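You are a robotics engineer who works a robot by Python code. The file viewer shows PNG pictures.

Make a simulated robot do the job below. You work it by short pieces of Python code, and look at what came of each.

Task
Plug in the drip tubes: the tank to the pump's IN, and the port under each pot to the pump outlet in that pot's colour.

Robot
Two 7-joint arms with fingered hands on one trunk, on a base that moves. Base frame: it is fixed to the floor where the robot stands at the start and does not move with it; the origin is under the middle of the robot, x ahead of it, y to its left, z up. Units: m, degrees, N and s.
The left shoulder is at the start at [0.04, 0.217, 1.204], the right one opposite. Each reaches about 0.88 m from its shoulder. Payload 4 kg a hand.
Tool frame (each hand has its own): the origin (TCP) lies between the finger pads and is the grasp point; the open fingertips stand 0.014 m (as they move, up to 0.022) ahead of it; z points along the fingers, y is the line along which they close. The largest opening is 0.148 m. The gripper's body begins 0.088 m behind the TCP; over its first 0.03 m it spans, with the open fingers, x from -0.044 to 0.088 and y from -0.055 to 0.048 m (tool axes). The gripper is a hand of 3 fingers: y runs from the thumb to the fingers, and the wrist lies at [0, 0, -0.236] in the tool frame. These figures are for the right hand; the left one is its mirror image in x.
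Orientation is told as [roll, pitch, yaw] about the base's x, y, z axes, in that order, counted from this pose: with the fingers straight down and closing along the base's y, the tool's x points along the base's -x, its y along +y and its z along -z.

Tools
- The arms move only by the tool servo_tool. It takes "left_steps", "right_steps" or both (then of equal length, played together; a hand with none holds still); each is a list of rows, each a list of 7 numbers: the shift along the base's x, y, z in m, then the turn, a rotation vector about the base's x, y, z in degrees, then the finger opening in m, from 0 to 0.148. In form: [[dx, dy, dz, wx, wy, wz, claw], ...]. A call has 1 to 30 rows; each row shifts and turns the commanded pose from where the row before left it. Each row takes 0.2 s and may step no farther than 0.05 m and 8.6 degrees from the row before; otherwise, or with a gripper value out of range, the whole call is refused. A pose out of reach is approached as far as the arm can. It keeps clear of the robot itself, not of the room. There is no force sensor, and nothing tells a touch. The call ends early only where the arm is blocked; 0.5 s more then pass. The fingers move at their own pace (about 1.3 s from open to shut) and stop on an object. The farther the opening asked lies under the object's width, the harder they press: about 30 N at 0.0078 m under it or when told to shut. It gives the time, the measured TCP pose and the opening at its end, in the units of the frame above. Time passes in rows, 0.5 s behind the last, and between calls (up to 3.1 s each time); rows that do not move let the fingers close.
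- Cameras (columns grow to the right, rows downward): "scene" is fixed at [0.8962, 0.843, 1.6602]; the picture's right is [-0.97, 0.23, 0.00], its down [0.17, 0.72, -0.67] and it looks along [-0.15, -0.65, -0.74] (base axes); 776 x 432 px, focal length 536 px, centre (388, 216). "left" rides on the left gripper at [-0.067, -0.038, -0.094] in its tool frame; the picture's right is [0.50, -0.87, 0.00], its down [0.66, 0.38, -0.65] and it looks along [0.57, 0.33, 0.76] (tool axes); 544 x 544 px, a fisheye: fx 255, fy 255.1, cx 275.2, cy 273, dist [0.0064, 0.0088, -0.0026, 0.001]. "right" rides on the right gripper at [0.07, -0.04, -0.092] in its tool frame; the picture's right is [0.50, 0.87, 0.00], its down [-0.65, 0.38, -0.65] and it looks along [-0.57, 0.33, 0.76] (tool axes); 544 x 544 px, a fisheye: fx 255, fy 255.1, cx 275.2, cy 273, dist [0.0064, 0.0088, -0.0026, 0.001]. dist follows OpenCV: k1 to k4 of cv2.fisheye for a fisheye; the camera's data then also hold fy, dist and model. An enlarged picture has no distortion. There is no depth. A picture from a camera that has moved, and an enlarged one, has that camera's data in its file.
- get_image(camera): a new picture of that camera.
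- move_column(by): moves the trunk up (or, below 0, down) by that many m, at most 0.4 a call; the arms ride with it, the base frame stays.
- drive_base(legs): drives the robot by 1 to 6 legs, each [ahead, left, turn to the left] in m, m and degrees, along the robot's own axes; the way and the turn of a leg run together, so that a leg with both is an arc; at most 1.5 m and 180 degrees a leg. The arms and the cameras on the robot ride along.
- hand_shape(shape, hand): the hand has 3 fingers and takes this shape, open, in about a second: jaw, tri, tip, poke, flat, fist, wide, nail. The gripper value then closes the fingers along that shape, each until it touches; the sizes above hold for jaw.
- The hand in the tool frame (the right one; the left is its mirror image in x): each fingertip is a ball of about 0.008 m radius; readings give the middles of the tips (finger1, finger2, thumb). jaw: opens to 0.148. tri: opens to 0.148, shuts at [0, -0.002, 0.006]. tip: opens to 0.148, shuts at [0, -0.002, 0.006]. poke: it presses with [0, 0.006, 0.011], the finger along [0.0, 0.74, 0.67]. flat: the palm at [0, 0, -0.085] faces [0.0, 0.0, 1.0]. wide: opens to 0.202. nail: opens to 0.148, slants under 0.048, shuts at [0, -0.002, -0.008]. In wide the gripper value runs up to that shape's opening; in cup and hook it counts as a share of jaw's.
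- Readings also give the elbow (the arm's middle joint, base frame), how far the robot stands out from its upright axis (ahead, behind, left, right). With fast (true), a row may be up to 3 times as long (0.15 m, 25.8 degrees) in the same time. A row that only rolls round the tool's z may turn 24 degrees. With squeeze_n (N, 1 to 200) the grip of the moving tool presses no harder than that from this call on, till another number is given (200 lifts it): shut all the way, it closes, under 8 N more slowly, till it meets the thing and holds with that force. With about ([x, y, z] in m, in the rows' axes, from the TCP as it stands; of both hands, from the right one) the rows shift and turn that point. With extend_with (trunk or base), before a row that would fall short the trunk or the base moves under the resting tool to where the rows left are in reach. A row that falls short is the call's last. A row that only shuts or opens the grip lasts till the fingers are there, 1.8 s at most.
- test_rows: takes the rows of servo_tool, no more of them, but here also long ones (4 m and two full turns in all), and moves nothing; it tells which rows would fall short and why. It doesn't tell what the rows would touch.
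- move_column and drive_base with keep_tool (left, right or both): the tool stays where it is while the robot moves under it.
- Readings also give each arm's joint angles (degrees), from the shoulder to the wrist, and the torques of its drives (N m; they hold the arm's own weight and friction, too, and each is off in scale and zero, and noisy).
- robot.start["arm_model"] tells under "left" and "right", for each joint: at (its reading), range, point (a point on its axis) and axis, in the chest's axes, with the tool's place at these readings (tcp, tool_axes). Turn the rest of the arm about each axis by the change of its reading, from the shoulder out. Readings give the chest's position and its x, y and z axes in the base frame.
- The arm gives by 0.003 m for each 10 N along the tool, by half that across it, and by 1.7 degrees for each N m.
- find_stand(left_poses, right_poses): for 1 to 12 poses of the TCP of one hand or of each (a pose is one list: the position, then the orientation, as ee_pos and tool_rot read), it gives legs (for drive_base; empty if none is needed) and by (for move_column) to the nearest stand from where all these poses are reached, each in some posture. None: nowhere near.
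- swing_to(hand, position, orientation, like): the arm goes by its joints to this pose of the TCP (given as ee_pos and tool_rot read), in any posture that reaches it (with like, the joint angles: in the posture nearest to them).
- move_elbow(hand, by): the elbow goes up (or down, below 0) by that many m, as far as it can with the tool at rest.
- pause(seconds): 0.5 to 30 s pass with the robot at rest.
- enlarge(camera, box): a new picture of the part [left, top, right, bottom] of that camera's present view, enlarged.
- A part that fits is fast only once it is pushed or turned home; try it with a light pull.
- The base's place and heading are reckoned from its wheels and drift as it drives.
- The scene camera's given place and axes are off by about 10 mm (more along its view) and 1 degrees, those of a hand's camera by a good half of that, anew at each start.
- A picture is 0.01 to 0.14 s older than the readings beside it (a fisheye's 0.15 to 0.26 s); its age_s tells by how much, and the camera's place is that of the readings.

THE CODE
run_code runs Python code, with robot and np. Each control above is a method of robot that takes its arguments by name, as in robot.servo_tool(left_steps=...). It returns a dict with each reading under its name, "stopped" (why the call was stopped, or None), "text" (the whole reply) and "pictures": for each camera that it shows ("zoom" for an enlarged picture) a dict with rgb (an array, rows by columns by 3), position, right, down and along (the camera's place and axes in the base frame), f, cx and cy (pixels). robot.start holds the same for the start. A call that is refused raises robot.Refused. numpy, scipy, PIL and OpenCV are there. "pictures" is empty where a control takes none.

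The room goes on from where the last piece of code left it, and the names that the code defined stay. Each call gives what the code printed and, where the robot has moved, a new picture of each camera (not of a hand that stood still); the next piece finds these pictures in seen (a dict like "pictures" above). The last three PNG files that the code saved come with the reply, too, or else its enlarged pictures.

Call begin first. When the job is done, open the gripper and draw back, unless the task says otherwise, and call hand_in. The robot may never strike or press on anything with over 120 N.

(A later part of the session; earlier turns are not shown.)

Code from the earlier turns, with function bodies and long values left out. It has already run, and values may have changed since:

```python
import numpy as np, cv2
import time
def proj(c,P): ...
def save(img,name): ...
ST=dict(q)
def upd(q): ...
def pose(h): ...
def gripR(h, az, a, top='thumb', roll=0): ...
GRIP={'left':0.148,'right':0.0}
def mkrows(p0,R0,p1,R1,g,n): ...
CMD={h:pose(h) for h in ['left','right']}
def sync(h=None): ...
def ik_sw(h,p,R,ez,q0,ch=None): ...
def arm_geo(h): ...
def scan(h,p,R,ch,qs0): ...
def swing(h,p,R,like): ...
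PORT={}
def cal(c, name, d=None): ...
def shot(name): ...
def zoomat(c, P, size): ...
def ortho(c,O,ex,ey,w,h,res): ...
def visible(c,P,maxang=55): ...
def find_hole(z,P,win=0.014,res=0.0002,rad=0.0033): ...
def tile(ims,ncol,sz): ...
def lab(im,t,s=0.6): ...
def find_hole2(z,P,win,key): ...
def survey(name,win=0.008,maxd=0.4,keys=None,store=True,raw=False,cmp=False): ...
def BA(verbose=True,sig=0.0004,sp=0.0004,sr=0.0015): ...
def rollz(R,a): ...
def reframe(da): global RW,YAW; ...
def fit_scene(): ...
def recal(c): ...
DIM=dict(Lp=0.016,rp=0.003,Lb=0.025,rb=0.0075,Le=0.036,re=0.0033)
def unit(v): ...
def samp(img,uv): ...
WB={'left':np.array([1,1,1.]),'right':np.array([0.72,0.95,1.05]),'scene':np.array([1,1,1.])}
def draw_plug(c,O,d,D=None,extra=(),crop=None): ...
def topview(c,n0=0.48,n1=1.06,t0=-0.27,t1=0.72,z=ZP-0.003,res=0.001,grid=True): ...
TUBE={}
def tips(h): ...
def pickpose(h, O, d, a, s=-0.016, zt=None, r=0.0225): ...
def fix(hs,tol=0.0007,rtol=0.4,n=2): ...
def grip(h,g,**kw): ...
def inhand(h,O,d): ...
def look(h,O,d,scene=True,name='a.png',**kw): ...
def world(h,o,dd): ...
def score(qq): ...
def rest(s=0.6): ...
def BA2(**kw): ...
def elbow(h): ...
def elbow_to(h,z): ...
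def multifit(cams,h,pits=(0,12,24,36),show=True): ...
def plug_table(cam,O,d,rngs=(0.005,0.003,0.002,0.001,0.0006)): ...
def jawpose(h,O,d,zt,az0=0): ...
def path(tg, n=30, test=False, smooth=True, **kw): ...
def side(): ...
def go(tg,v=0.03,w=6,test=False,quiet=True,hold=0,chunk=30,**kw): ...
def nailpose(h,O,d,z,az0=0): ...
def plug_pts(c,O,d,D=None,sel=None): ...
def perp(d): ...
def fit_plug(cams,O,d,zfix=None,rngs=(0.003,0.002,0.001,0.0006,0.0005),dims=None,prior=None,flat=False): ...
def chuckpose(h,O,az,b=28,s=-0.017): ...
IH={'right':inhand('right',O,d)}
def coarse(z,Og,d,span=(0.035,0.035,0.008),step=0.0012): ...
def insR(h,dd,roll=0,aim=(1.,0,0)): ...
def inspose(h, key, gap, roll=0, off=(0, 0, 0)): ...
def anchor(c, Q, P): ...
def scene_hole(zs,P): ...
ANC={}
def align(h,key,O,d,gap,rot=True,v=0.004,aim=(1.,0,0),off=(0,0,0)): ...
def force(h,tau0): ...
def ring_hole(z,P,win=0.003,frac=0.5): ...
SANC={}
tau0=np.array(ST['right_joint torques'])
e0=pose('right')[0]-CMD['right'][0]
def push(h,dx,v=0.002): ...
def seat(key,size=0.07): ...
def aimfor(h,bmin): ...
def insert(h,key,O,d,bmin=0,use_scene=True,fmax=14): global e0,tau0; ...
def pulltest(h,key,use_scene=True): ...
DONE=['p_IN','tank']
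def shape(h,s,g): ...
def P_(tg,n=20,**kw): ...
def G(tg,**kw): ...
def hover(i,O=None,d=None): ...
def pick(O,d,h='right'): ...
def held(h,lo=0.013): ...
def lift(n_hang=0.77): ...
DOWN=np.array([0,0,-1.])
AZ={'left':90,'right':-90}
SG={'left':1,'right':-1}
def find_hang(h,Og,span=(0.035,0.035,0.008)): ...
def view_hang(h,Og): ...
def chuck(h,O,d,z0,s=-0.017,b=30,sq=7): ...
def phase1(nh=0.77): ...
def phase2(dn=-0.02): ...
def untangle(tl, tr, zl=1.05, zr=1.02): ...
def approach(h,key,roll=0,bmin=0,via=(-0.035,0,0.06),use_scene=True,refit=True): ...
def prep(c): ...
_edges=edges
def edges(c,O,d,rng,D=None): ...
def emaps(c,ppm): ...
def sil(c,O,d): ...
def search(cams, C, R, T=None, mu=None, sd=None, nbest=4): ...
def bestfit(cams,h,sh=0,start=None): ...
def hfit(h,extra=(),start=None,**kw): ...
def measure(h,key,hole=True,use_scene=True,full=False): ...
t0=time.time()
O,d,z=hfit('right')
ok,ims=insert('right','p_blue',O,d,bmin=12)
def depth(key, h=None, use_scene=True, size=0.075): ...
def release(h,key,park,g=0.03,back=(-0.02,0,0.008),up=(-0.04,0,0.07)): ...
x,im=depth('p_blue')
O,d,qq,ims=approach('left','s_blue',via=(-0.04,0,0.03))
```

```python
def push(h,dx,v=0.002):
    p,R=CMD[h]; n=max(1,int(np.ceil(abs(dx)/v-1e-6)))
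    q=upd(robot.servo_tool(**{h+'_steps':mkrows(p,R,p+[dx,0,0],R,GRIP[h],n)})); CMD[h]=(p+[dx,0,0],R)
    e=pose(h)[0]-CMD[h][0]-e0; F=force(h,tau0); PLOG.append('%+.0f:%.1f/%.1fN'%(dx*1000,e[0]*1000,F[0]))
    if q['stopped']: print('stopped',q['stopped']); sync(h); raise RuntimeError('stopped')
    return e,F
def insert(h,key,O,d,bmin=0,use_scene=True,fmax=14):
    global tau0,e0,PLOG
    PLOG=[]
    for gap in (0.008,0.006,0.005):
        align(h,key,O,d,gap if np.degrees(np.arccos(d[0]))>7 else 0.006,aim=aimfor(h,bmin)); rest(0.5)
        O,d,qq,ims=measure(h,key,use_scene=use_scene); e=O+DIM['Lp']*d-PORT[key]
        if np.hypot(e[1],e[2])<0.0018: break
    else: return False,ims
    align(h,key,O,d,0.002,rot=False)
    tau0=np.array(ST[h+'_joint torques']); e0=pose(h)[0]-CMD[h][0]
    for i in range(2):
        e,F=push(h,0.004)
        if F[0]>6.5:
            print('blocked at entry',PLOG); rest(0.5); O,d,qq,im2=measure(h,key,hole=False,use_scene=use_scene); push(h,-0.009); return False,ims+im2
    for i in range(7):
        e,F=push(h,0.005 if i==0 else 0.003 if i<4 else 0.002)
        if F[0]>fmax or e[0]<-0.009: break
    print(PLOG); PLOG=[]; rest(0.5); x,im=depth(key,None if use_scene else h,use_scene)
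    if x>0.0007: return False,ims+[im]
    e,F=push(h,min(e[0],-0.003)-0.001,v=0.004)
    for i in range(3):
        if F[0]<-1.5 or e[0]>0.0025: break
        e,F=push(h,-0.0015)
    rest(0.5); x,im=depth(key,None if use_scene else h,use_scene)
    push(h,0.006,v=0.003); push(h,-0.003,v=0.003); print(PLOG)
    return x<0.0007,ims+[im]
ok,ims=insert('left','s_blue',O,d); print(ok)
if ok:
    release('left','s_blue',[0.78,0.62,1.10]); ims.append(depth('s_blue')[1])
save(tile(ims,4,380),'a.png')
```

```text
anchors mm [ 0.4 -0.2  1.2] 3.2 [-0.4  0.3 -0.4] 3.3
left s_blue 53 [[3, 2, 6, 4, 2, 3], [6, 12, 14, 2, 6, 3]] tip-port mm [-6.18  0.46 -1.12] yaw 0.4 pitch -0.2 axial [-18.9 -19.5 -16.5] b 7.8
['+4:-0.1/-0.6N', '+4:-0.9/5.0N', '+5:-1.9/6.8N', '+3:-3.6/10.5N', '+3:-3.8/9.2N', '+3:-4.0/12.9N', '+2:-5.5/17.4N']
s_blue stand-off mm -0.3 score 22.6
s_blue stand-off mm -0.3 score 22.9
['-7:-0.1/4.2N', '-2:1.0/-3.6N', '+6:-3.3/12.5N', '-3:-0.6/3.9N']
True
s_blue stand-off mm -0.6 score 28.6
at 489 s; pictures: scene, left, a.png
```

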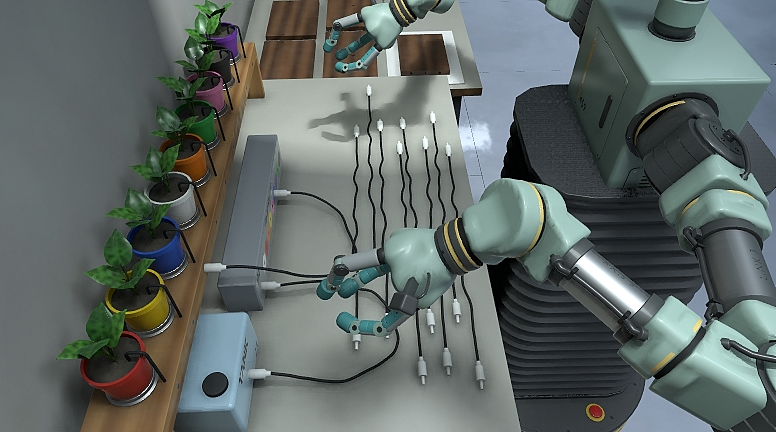

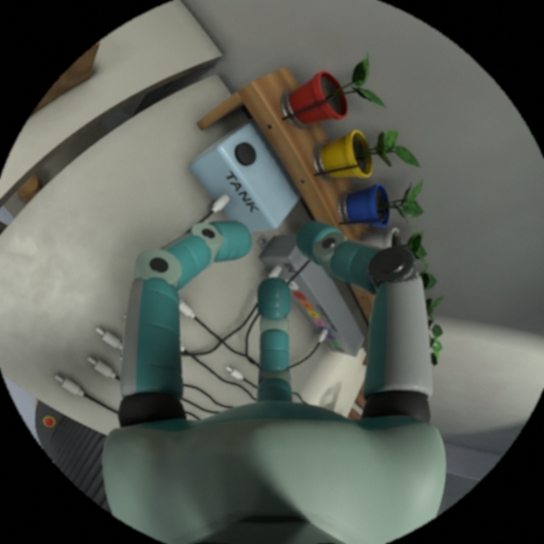

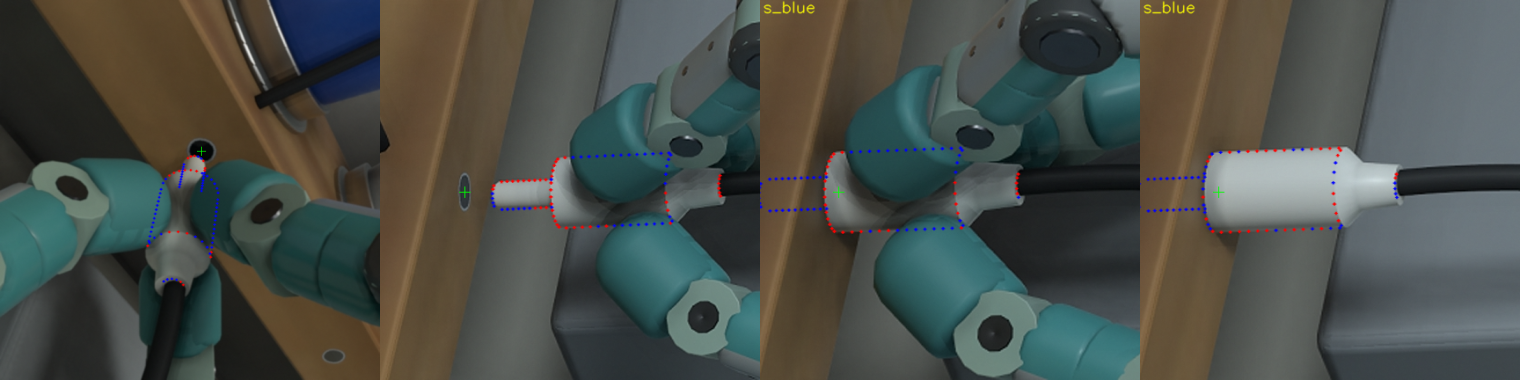

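```python
def stageA(i,O=None,d=None,nh=0.76):
    O,d,qq,im=hover(i,O,d); ims=[im]
    if score(qq)<25: save(im,'a.png'); raise RuntimeError('plug fit poor')
    ok,im=pick(O,d); ims.append(im)
    if not ok: save(tile(ims,2,400),'a.png'); raise RuntimeError('pick failed')
    lift(nh); return ims
ims=stageA(3); ims+=phase1(0.76); save(tile(ims,5,300),'a.png')
```

```text
right [ 0.7622 -0.046   0.918 ] q [98.4, 46.7, -103.0, 95.9, 125.4, -98.7, -103.0] elbow [ 0.548 -0.229  1.193] gap 0.0433
[ 0.7715 -0.0523  0.826 ] [-0.0037 -1.     -0.0008] [{'body': 27, 'pin': 14, 'shoulder': 9, 'tip': 2, 'end': 0, 'rear': 1}]
err [-1.4 -0.5 -0.4] [0.8282 0.8277 0.8273]
gap 0.0168 0.0171 [[0.0127, 0.0082, -0.0088], [-0.0133, 0.0074, -0.0091], [-0.0002, -0.0185, -0.0075]]
right at [ 0.763  -0.1167  1.1013] err mm [-3.   3.3  1.3] deg [0.2 0.1 0. ] stopped: None
right [ 0.7584 -0.0983  1.4406] q [126.0, 65.6, -68.1, 100.4, 111.9, -78.0, -135.1] elbow [ 0.41  -0.301  1.277] gap 0.0176
hang [0.7244 0.3486 0.916 ] 9.0 -> [0.7298 0.3394 0.9148] [ 0.0358 -0.0409 -0.9985] [13, 5, 8, 4, 0, 9]
pre [0.7364 0.3376 0.9107] [-0.0304 -0.0326 -0.999 ] [4, 1, 0, 2, 0, 2] shift mm [ 6.6 -1.8 -4.1]
Traceback (most recent call last):
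  File "code67", line 8, in <module>
    ims=stageA(3); ims+=phase1(0.76); save(tile(ims,5,300),'a.png')
                        ~~~~~~^^^^^^
  File "code60", line 31, in phase1
    return [draw_plug(z,O,d)]+chuck('left',O,d,z)
                              ~~~~~^^^^^^^^^^^^^^
  File "code60", line 22, in chuck
    if score(qq)<30: save(im0,'a.png'); raise RuntimeError('poor fit')
                                        ^^^^^^^^^^^^^^^^^^^^^^^^^^^^^^
RuntimeError: poor fit
at 531 s; pictures: scene, right, left, a.png
```

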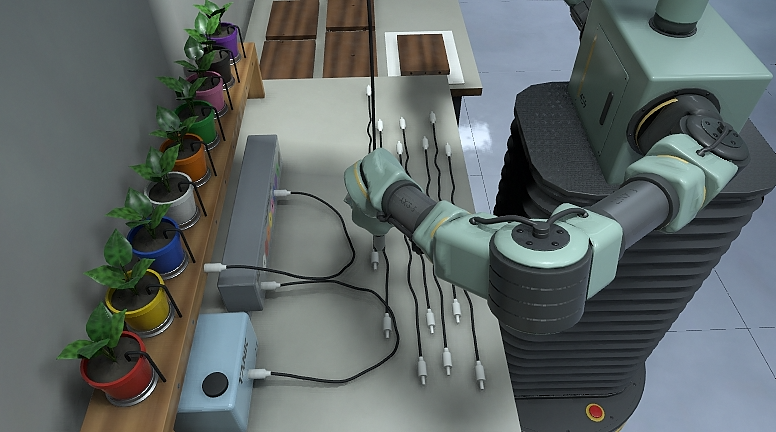

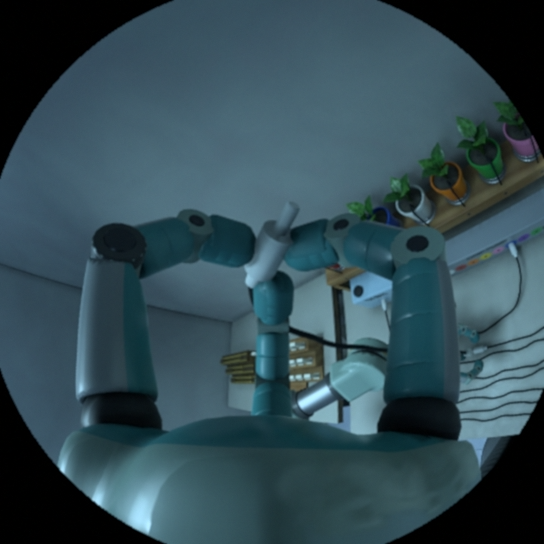

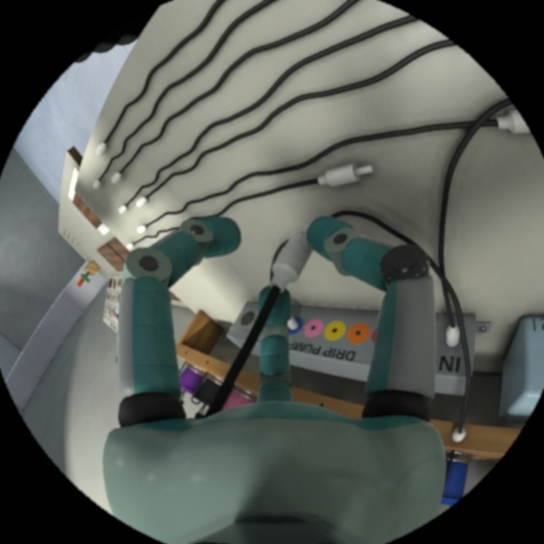

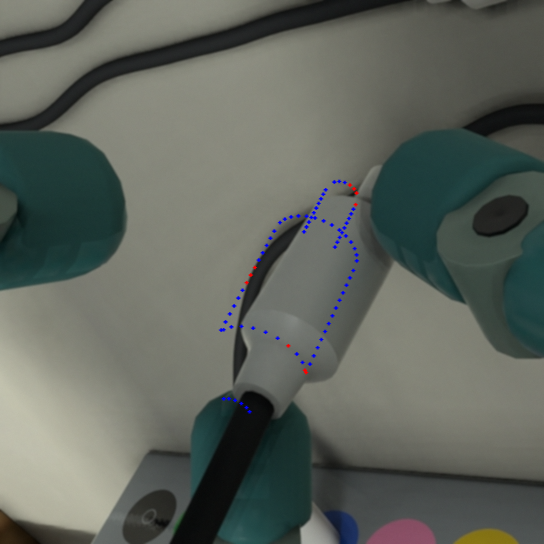

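```python
def hangfit(z,Og,lat=0.004,dep=0.007):
    # search along the line of sight and across it
    v=unit(Og-z['position']); best=[]; Rd=np.diag([1.,-1,-1])
    for k in (-1,0,1):
        st,S=search([z],Og+k*dep*v,Rd,mu=np.zeros(5),sd=np.array([lat,lat,lat,3.5,3.5]),nbest=2)
        best+=[fit_plug([z],O,d,rngs=(0.0012,0.0008,0.0006,0.0005),prior=lambda O,dd:dd[:2]/0.06) for O,d in st]
    return max(best,key=lambda r:score(r[3]))
def find_hang(h,Og,span=(0.035,0.035,0.008)):
    c=shot(h); z=zoomat(c,Og+[0,0,0.025],0.13); O0,s=coarse(z,Og,DOWN,span)
    z=zoomat(c,O0+[0,0,0.012],0.085); O,dd,D,qq=hangfit(z,O0,0.003,0.009); print('hang',O0,'%.1f'%s,'->',O,dd,list(qq[0].values()))
    return O,dd,score(qq),z
def chuck(h,O,d,z0=None,s=-0.0175,b=30,sq=7,there=False):
    az=AZ[h]; p,R=chuckpose(h,O,az,b,s); back=np.array([0,SG[h],0.])
    if not there: G({h:(p+0.035*back+[0,0,0.005],R,0.05)},v=0.02); G({h:(p,R,0.042)},v=0.009); rest(0.6)
    for it in range(3):
        z=zoomat(shot(h),O-0.01*d,0.085); O2,d2,D,qq=hangfit(z,O,0.003,0.006); dl=O2-O
        print('pre',O2,d2,list(qq[0].values()),'shift mm',(dl*1000).round(1)); im0=draw_plug(z,O2,d2)
        if score(qq)<35: save(im0,'a.png'); raise RuntimeError('poor fit')
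        O,d=O2,d2; p,R=chuckpose(h,O+s*(d-DOWN),az,b,s); sync(h); G({h:(p,R,None)},v=0.008)
        if np.linalg.norm(dl)<0.004: break
        rest(0.6)
    go({h:(None,None,0.0)},hold=1,squeeze_n=sq); rest(0.6); print('gap',ST[h+'_finger_gap'])
    O,d,z=hfit(h); IH[h]=inhand(h,O,d)
    return [im0,draw_plug(z,O,d)]
ims=chuck('left',np.array([0.727,0.348,0.916]),DOWN,there=True); save(tile(ims,2,400),'a.png')
```

```text
pre [0.7302 0.3513 0.9157] [ 0.0353 -0.0077 -0.9993] [24, 5, 4, 1, 3, 6] shift mm [ 3.2  3.3 -0.3]
pre [0.7329 0.3502 0.9151] [ 0.028   0.0083 -0.9996] [28, 6, 13, 3, 0, 8] shift mm [ 2.7 -1.1 -0.6]
gap 0.013
left 30 [[8, 5, 7, 5, 3, 7]] in hand [-0.0047 -0.0058  0.0216] b 19.3 side 1.2 tipdist [10.6 18.  12.8] axial [-20.4 -19.3 -13.7]
at 536 s; pictures: scene, left, a.png
```

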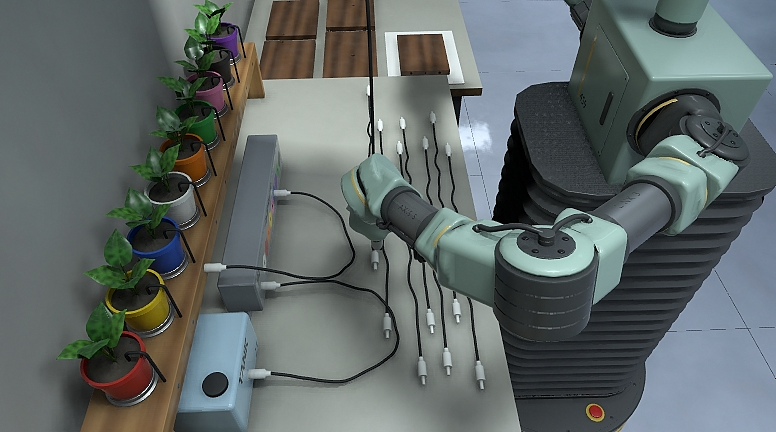

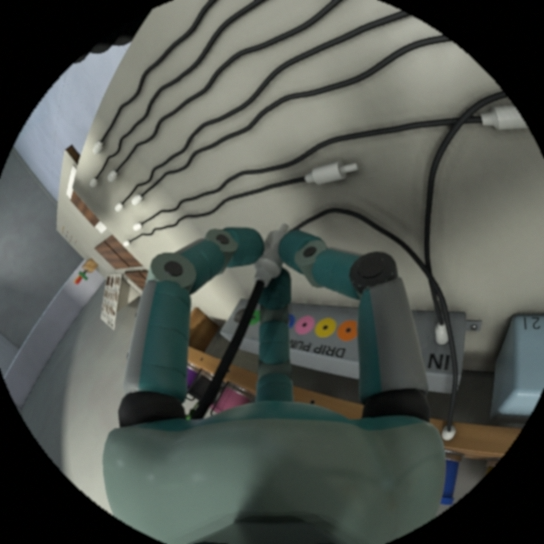

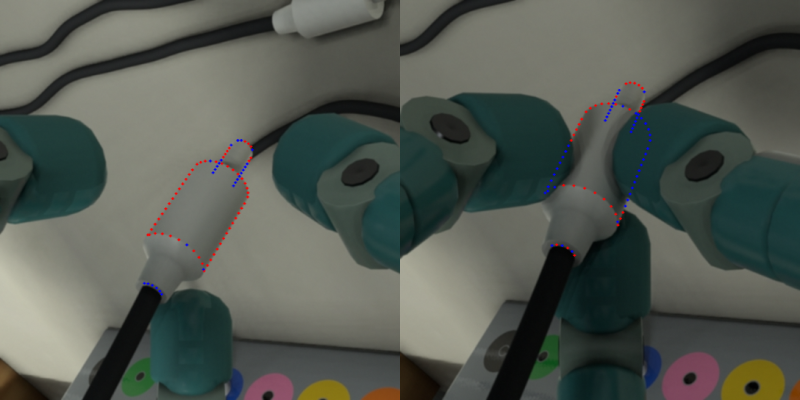

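```python
rest(0.5); print(ST['left_fingertips'],ST['left_finger_gap'])
O,d,z=hfit('left'); IH['left']=inhand('left',O,d); save(draw_plug(z,O,d,extra=tips('left')),'a.png')
```

```text
[[-0.0131, 0.0075, 0.0048], [0.0117, 0.0067, 0.0052], [-0.0002, -0.0125, 0.0047]] 0.013
left 30 [[9, 7, 8, 6, 1, 6]] in hand [-0.0042 -0.0056  0.0225] b 19.6 side 1.2 tipdist [10.6 17.3 13.2] axial [-21.3 -20.1 -14.4]
at 537 s; pictures: scene, a.png
```

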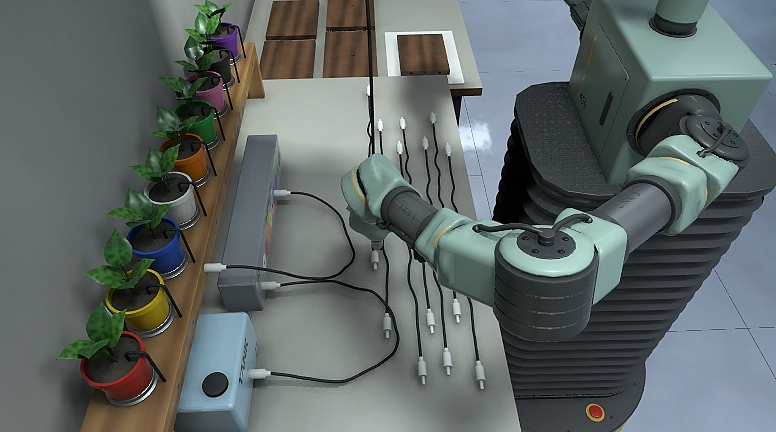

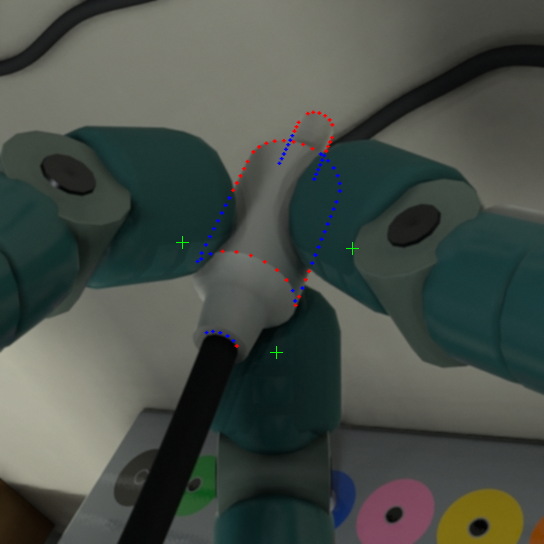

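```python
ims=phase2(-0.03)
O,d,z=hfit('left',start=world('left',*IH['left'])); IH['left']=inhand('left',O,d)
save(tile(ims+[draw_plug(z,O,d)],4,350),'a.png')
```

```text
hang [0.722  0.1934 0.918 ] 8.9 -> [0.7305 0.1971 0.915 ] [ 0.0258 -0.0803 -0.9964] [26, 10, 7, 4, 0, 7]
pre [0.7307 0.1962 0.9147] [-0.0048 -0.0508 -0.9987] [20, 3, 12, 3, 2, 8] shift mm [ 0.2 -0.8 -0.3]
gap 0.0104
right 23 [[7, 0, 4, 6, 4, 4]] in hand [-0.0013 -0.0021  0.021 ] b 20.9 side -1.4 tipdist [12.4 12.9 12.3] axial [-17.  -17.5 -12.3]
left 30 [[5, 3, 9, 6, 3, 4]] in hand [-0.0019 -0.0033  0.0203] b 15.3 side -1.4 tipdist [13.2 14.5 12.7] axial [-17.5 -18.  -12.4]
at 571 s; pictures: scene, right, left, a.png
```

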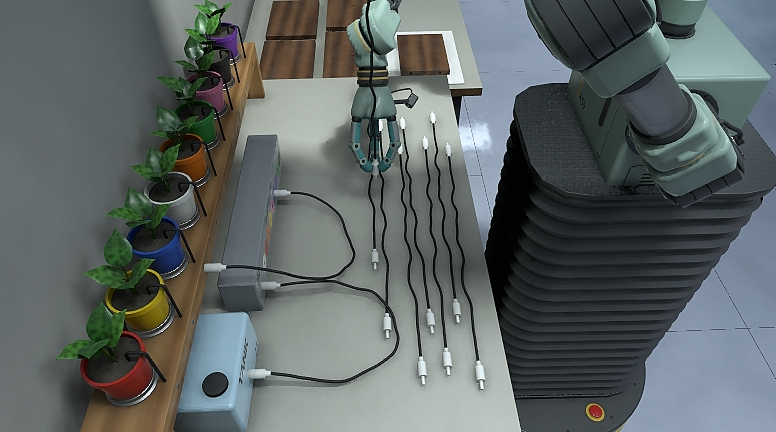

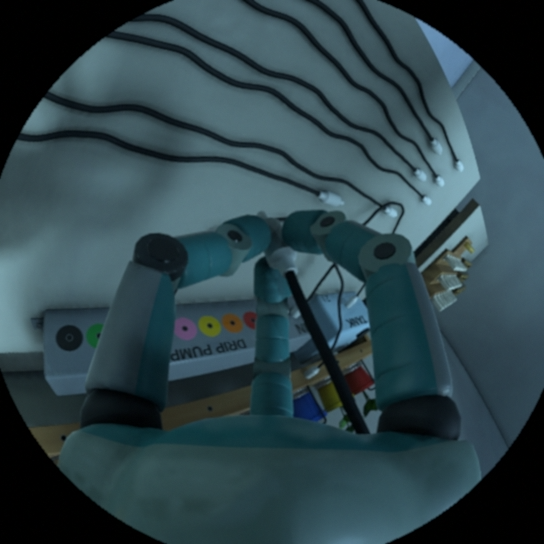

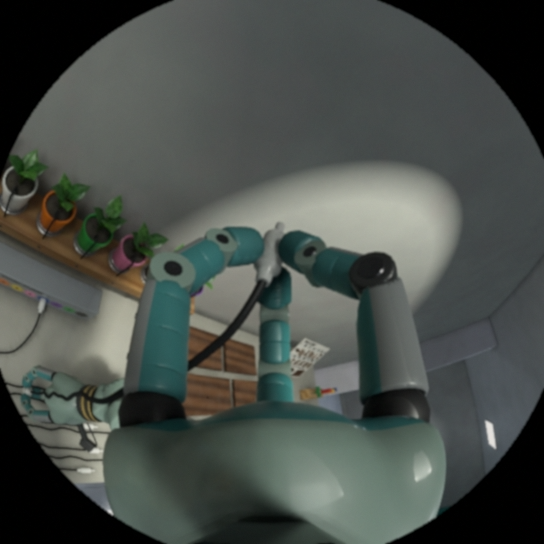

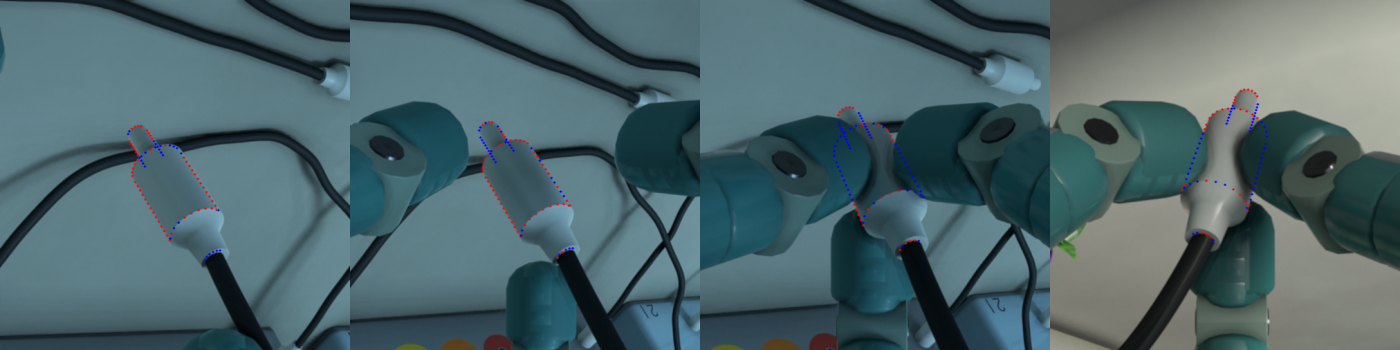

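```python
untangle(0.17,-0.12,zl=1.03,zr=1.03)
O,d,qq,ims=approach('left','p_purple',bmin=12,via=(-0.045,0,0.05)); save(tile(ims,2,450),'a.png')
```

```text
left [0.8387 0.1688 1.0323] q [110.3, -2.6, -119.8, 108.0, 70.8, -106.3, -20.2] elbow [0.637 0.407 1.273] gap 0.0125
right [ 0.8202 -0.1205  1.0305] q [105.9, 71.4, -114.6, 126.6, 38.8, -61.1, -80.0] elbow [ 0.413 -0.315  1.186] gap 0.0098
left 32 [[7, 6, 10, 6, 6, 6]] in hand [-0.0031 -0.0016  0.0198] b 14.2 side -1.3 tipdist [11.5 14.1 13.7] axial [-16.5 -16.9 -12.1]
left [0.8934 0.1548 0.8631] q [81.1, -5.4, -125.4, 82.2, 38.4, -100.8, -23.5] elbow [0.644 0.389 1.083] gap 0.0128
anchors mm [0.4 0.3 0.4] 2.8 [ 0.4 -0.2  0.3] 1.9
left p_purple 61 [[3, 0, 5, 2, 3, 3], [9, 12, 12, 2, 4, 6]] tip-port mm [-11.63  -2.31   0.37] yaw 0.7 pitch 0.3 axial [-19.  -19.6 -14.6] b 14.5
at 590 s; pictures: scene, right, left, a.png
```

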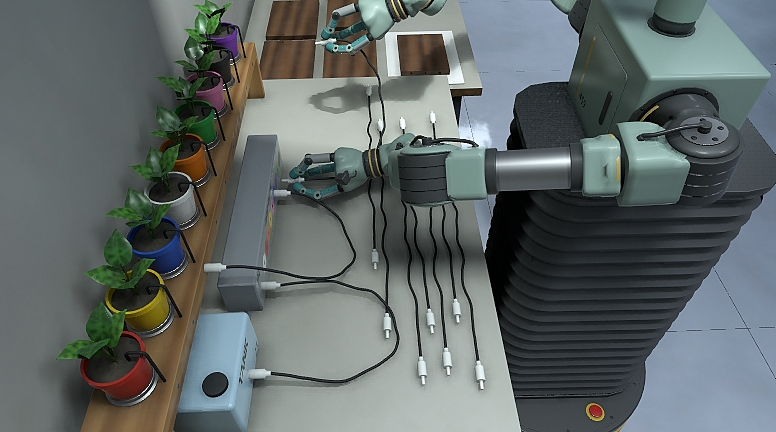

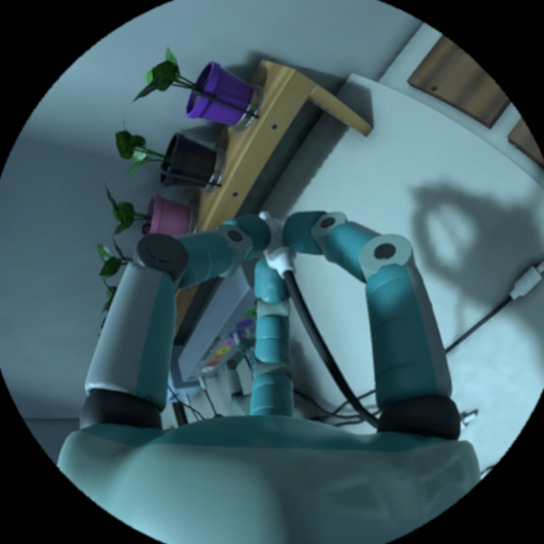

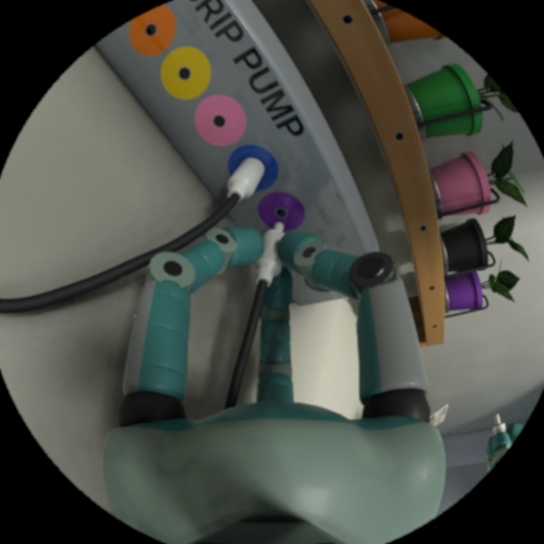

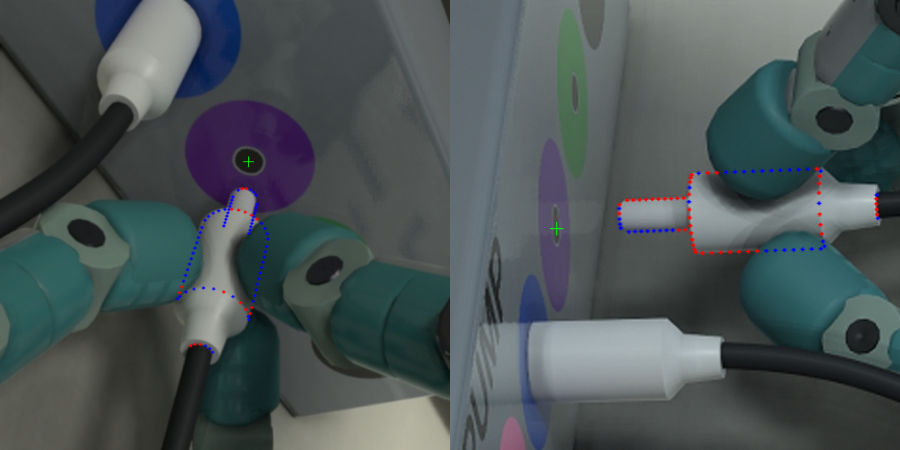

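```python
ok,ims=insert('left','p_purple',O,d,bmin=12); print(ok)
if ok:
    release('left','p_purple',[0.78,0.50,1.10],g=0.028,back=(-0.03,-0.002,0.003),up=(-0.05,-0.01,0.08)); ims=ims[2:]+[depth('p_purple')[1]]; depth('p_blue')
    O,d,qq,im2=approach('right','s_purple',via=(-0.04,0,0.03)); ims+=im2
save(tile(ims,4,350),'a.png')
```

```text
anchors mm [0.3 0.3 0.3] 2.9 [ 0.3  0.6 -0.5] 1.5
left p_purple 59 [[3, 5, 10, 5, 1, 4], [1, 0, 12, 4, 5, 6]] tip-port mm [-6.31 -0.01 -0.77] yaw -0.1 pitch 0.0 axial [-19.1 -19.7 -14.8] b 14.6
['+4:-0.9/-1.7N', '+4:-1.4/4.1N', '+5:-2.5/5.8N', '+3:-3.8/9.5N', '+3:-5.4/13.2N', '+3:-3.9/12.7N', '+2:-5.6/15.9N']
p_purple stand-off mm 0.0 score 21.1
p_purple stand-off mm -0.4 score 20.8
['-7:0.1/-0.2N', '-2:1.8/-4.3N', '+6:-4.5/8.5N', '-3:-1.8/1.5N']
True
p_purple stand-off mm -0.1 score 26.3
p_blue stand-off mm -0.4 score 25.9
right 29 [[5, 5, 8, 4, 5, 5]] in hand [ 0.0001 -0.002   0.0235] b 15.8 side -0.1 tipdist [12.3 14.  12.3] axial [-19.2 -19.4 -15.6]
right [ 0.9603 -0.1449  0.9595] q [85.0, 55.8, -107.8, 91.2, 2.9, -39.4, -64.5] elbow [ 0.502 -0.267  1.136] gap 0.0095
anchors mm [-0.   0.2  0.1] 3.6 [ 0.9  0.6 -0.5] 5.4
right s_purple 59 [[4, 2, 8, 4, 3, 6], [7, 12, 14, 4, 6, 4]] tip-port mm [-15.07   1.45  -2.12] yaw -0.7 pitch -4.0 axial [-18.5 -19.3 -15.3] b 12.4
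at 614 s; pictures: scene, right, left, a.png
```

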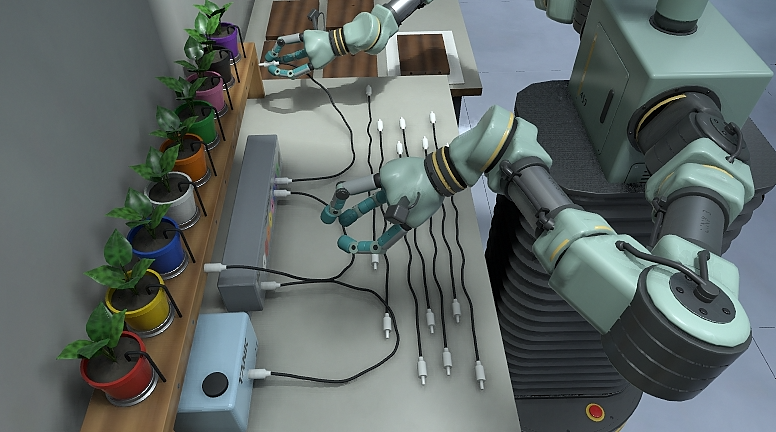

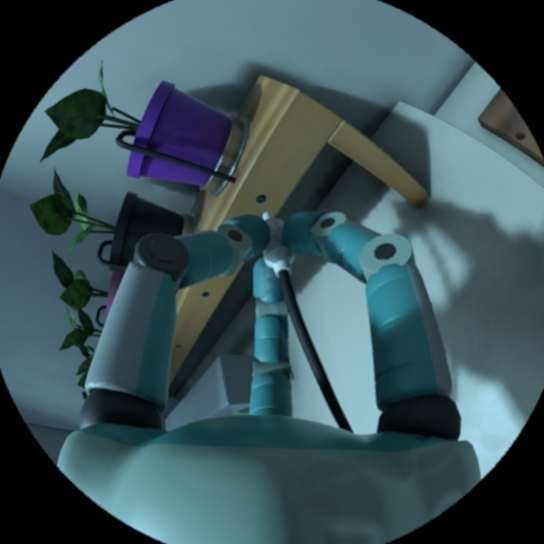

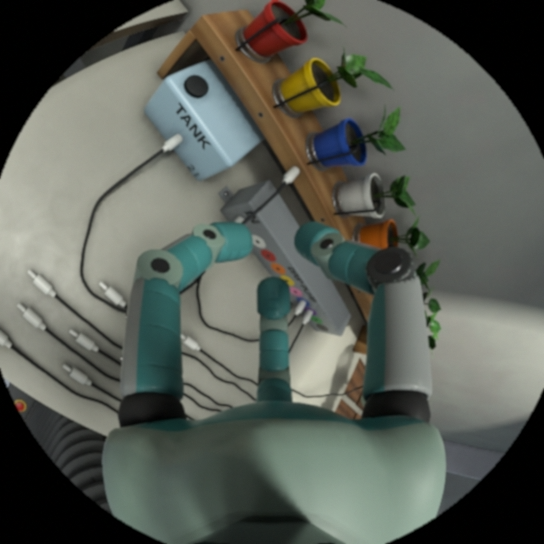

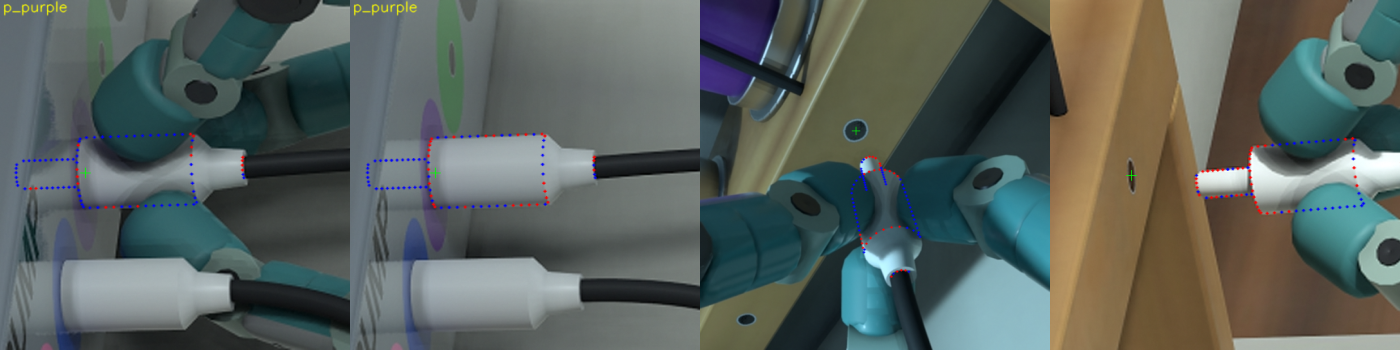

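```python
ok,ims=insert('right','s_purple',O,d); print(ok)
if ok:
    release('right','s_purple',[0.78,-0.25,1.10]); ims=ims[2:]+[depth('s_purple')[1]]
save(tile(ims,2,300),'a.png')
```

```text
anchors mm [ 0.  -0.7 -0.6] 3.7 [ 0.9  0.6 -0.5] 4.8
right s_purple 59 [[3, 2, 9, 4, 5, 6], [9, 12, 13, 3, 4, 4]] tip-port mm [-6.11  0.81  0.53] yaw 0.4 pitch 2.1 axial [-18.9 -19.  -15.6] b 14.2
blocked at entry ['+4:-0.1/1.4N', '+4:-1.1/7.3N']
right s_purple 42 [[6, 0, 1, 4, 3, 4], [5, 12, 6, 0, 3, 1]] tip-port mm [ 5.11  0.03 -0.8 ] yaw 3.0 pitch -0.7 axial [-18.3 -18.7 -14.5] b 11.7
False
at 621 s; pictures: scene, right, a.png
```

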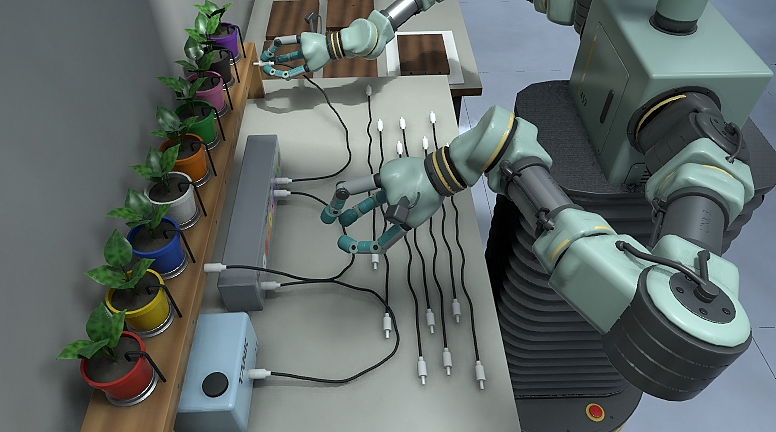

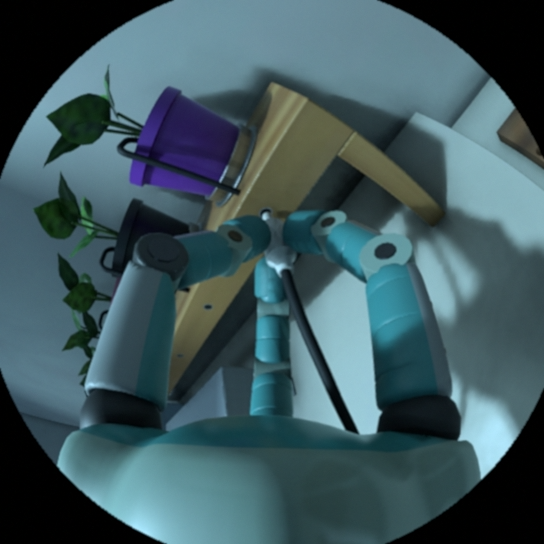

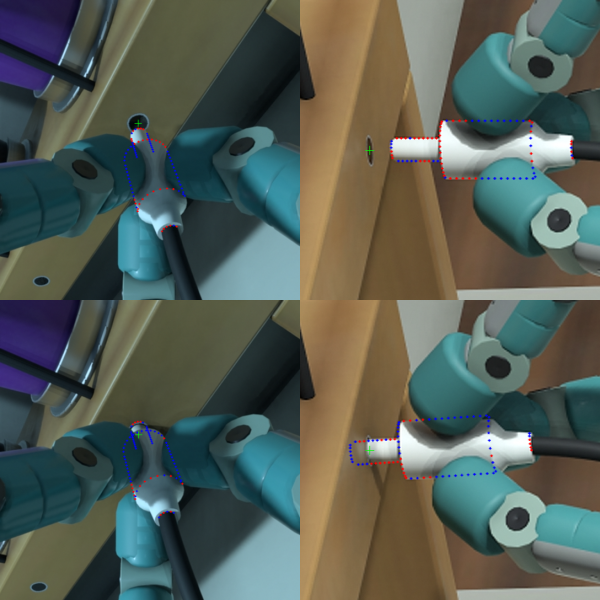

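```python
def insert(h,key,O,d,bmin=0,use_scene=True,fmax=15):
    global tau0,e0,PLOG
    PLOG=[]
    for gap in (0.008,0.006,0.005):
        align(h,key,O,d,gap if np.degrees(np.arccos(d[0]))>7 else 0.006,aim=aimfor(h,bmin)); rest(0.5)
        O,d,qq,ims=measure(h,key,use_scene=use_scene); e=O+DIM['Lp']*d-PORT[key]
        if np.hypot(e[1],e[2])<0.0018: break
    else: return False,ims
    align(h,key,O,d,0.002,rot=False)
    tau0=np.array(ST[h+'_joint torques']); e0=pose(h)[0]-CMD[h][0]
    for i in range(2): e,F=push(h,0.004)
    if F[0]>5.5 or e[0]<-0.0028:
        rest(0.5); O,d,qq,im2=measure(h,key,hole=False,use_scene=use_scene); tip=O+DIM['Lp']*d-PORT[key]
        if tip[0]<0.0025: print('blocked at entry',PLOG); push(h,-0.009); return False,ims+im2
    for i in range(7):
        e,F=push(h,0.005 if i==0 else 0.003 if i<4 else 0.002)
        if (F[0]>fmax and i>=3) or F[0]>fmax+5 or e[0]<-0.009: break
    print(PLOG); PLOG=[]; rest(0.5); x,im=depth(key,None if use_scene else h,use_scene)
    if x>0.0007: return False,ims+[im]
    e,F=push(h,min(e[0],-0.003)-0.001,v=0.004)
    for i in range(3):
        if F[0]<-1.5 or e[0]>0.002: break
        e,F=push(h,-0.0015)
    rest(0.5); x,im=depth(key,None if use_scene else h,use_scene)
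    push(h,0.006,v=0.003); push(h,-0.003,v=0.003); print(PLOG)
    return x<0.0007,ims+[im]
rest(0.5); O,d,qq,ims=measure('right','s_purple')
ok,ims=insert('right','s_purple',O,d); print(ok)
if ok:
    release('right','s_purple',[0.78,-0.25,1.10]); ims=ims[2:]+[depth('s_purple')[1]]
save(tile(ims,2,300),'a.png')
```

```text
anchors mm [-0.7  1.3 -0.1] 3.0 [ 0.9  0.6 -0.6] 4.1
right s_purple 57 [[4, 0, 9, 1, 5, 6], [6, 16, 13, 2, 6, 5]] tip-port mm [-2.69 -0.58 -0.5 ] yaw 1.3 pitch 0.3 axial [-19.7 -19.1 -15.9] b 12.6
anchors mm [-0.4  0.4 -0.4] 3.6 [ 0.9  0.6 -0.6] 4.8
right s_purple 58 [[5, 1, 9, 3, 5, 7], [5, 20, 12, 2, 5, 5]] tip-port mm [-4.95  0.09 -0.12] yaw -0.0 pitch -0.2 axial [-20.1 -19.6 -15.4] b 12.2
['+4:0.2/-2.8N', '+4:-1.7/-0.2N', '+5:-1.6/3.1N', '+3:-3.0/7.3N', '+3:-3.3/6.1N', '+3:-3.9/9.4N', '+2:-5.5/13.6N', '+2:-7.6/16.2N']
s_purple stand-off mm -0.2 score 18.8
s_purple stand-off mm -0.6 score 20.2
['-9:-0.1/-2.5N', '+6:-4.3/10.0N', '-3:-1.7/3.0N']
True
s_purple stand-off mm -0.3 score 29.2
at 639 s; pictures: scene, right, a.png
```

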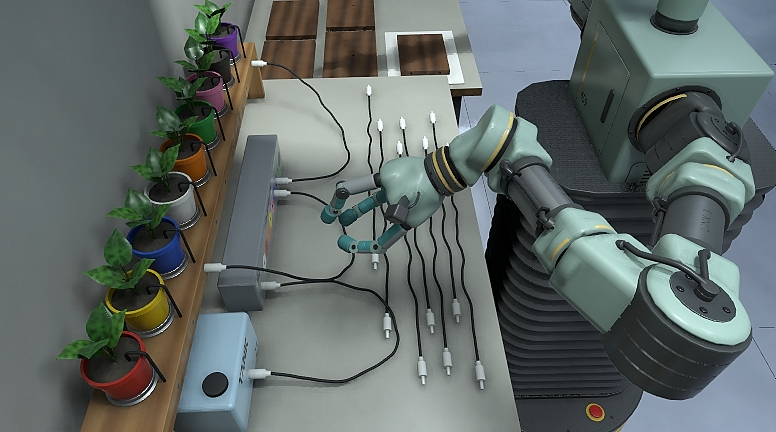

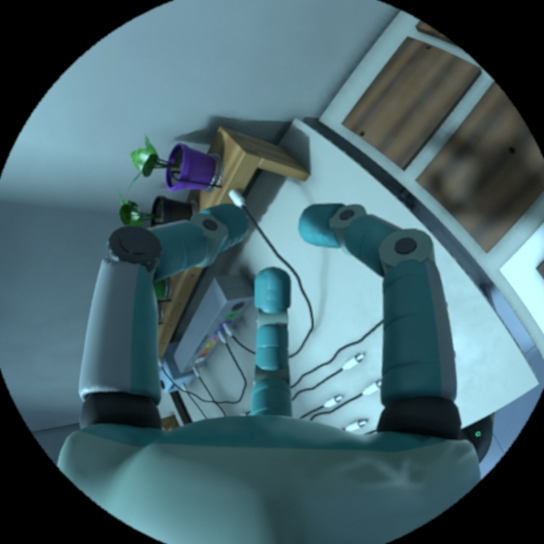

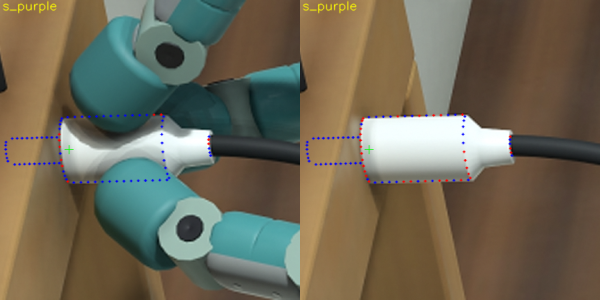

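```python
def guess(i): return TUBE[i]['right']+np.array([0,-0.008,0])
ims=stageA(4,guess(4),nh=0.75); ims+=phase1(0.75); save(tile(ims,5,280),'a.png')
```

```text
right [ 0.726  -0.204   0.9205] q [110.8, 61.6, -121.6, 91.5, 126.8, -91.6, -128.1] elbow [ 0.465 -0.291  1.218] gap 0.0458
[ 0.7394 -0.2189  0.826 ] [ 0.0127 -0.9999 -0.    ] [{'body': 14, 'pin': 15, 'shoulder': 11, 'tip': 0, 'end': 0, 'rear': 1}]
err [-0.7  0.1 -0.5] [0.8293 0.8277 0.8276]
gap 0.0185 0.0184 [[0.0133, 0.0071, -0.0085], [-0.013, 0.0078, -0.0093], [-0.0005, -0.018, -0.0092]]
right [ 0.7515 -0.2068  1.4382] q [142.3, 72.8, -90.2, 86.5, 126.6, -72.2, -159.7] elbow [ 0.359 -0.317  1.267] gap 0.0187
hang [0.7228 0.3558 0.916 ] 9.0 -> [0.7255 0.3491 0.9152] [ 0.0332 -0.0201 -0.9992] [15, 6, 12, 6, 3, 9]
pre [0.7246 0.3497 0.9146] [ 0.0212  0.0036 -0.9998] [26, 9, 14, 1, 0, 9] shift mm [-1.   0.6 -0.6]
gap 0.0113
left 30 [[9, 1, 7, 6, 2, 7]] in hand [-0.0003 -0.0063  0.0227] b 19.4 side 1.0 tipdist [11.4 13.  13.5] axial [-20.3 -19.3 -13.3]
at 683 s; pictures: scene, right, left, a.png
```

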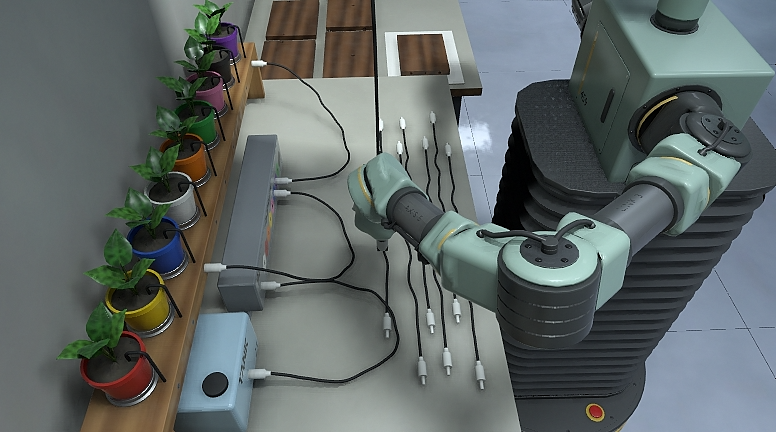

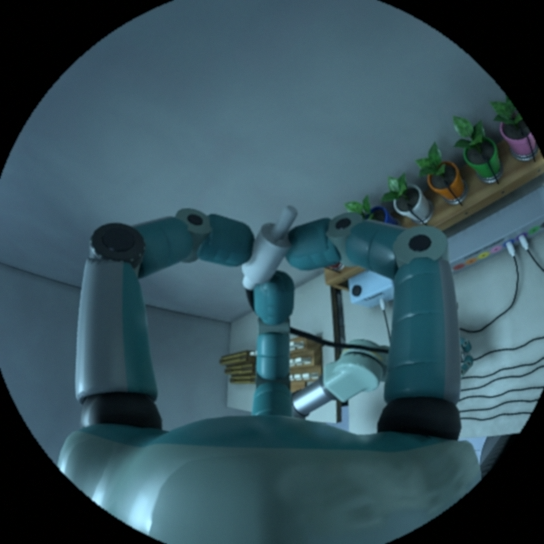

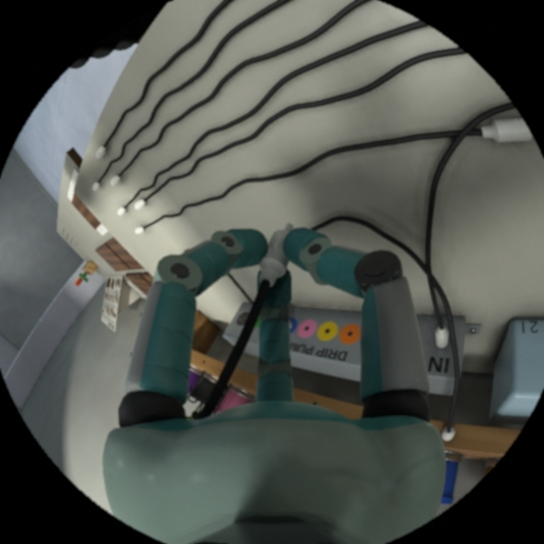

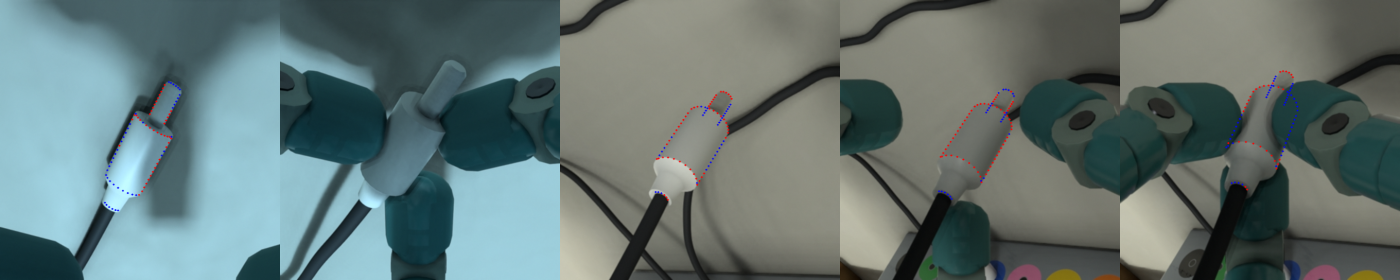

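```python
ims=phase2(-0.03)
untangle(0.43,0.10,zl=1.02,zr=1.02)
O,d,qq,im2=approach('right','p_green',bmin=12,via=(-0.045,0,0.05)); save(tile(ims[1:]+im2,4,350),'a.png')
```

```text
hang [0.7256 0.2018 0.918 ] 8.9 -> [0.7256 0.1957 0.9241] [ 0.0235 -0.0858 -0.996 ] [27, 10, 6, 5, 0, 9]
pre [0.7227 0.1927 0.9277] [ 0.0344 -0.0666 -0.9972] [26, 7, 11, 6, 3, 6] shift mm [-2.9 -3.   3.7]
pre [0.722  0.1934 0.9289] [ 0.0393 -0.0646 -0.9971] [23, 5, 10, 5, 3, 8] shift mm [-0.7  0.7  1.1]
gap 0.0134
right 26 [[9, 0, 6, 5, 5, 5]] in hand [ 0.0012 -0.0049  0.0214] b 23.1 side 0.2 tipdist [11.8 13.7 13.8] axial [-19.8 -19.3 -12.6]
left [0.8386 0.4301 1.021 ] q [100.2, 45.8, -114.8, 131.5, 42.6, -96.1, -45.6] elbow [0.572 0.691 1.2  ] gap 0.0104
right [0.8208 0.0999 1.0192] q [110.5, 29.5, -125.5, 130.7, 51.6, -97.4, -30.9] elbow [ 0.591 -0.142  1.264] gap 0.0134
right 29 [[9, 6, 6, 6, 6, 4]] in hand [ 0.0003 -0.0051  0.0219] b 22.7 side 0.9 tipdist [13.6 13.9 12.7] axial [-20.8 -20.  -13. ]
right [0.8921 0.1214 0.8626] q [85.5, 23.4, -124.9, 103.8, 25.9, -85.7, -34.3] elbow [ 0.622 -0.109  1.119] gap 0.0138
anchors mm [-0.4  0.9  0.1] 2.8 [ 0.5  0.4 -0.3] 1.3
right p_green 62 [[9, 6, 6, 6, 5, 5], [6, 12, 12, 3, 3, 6]] tip-port mm [-14.3   -0.88  -2.83] yaw 0.1 pitch -2.5 axial [-19.7 -19.8 -13.1] b 20.6
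at 732 s; pictures: scene, right, left, a.png
```

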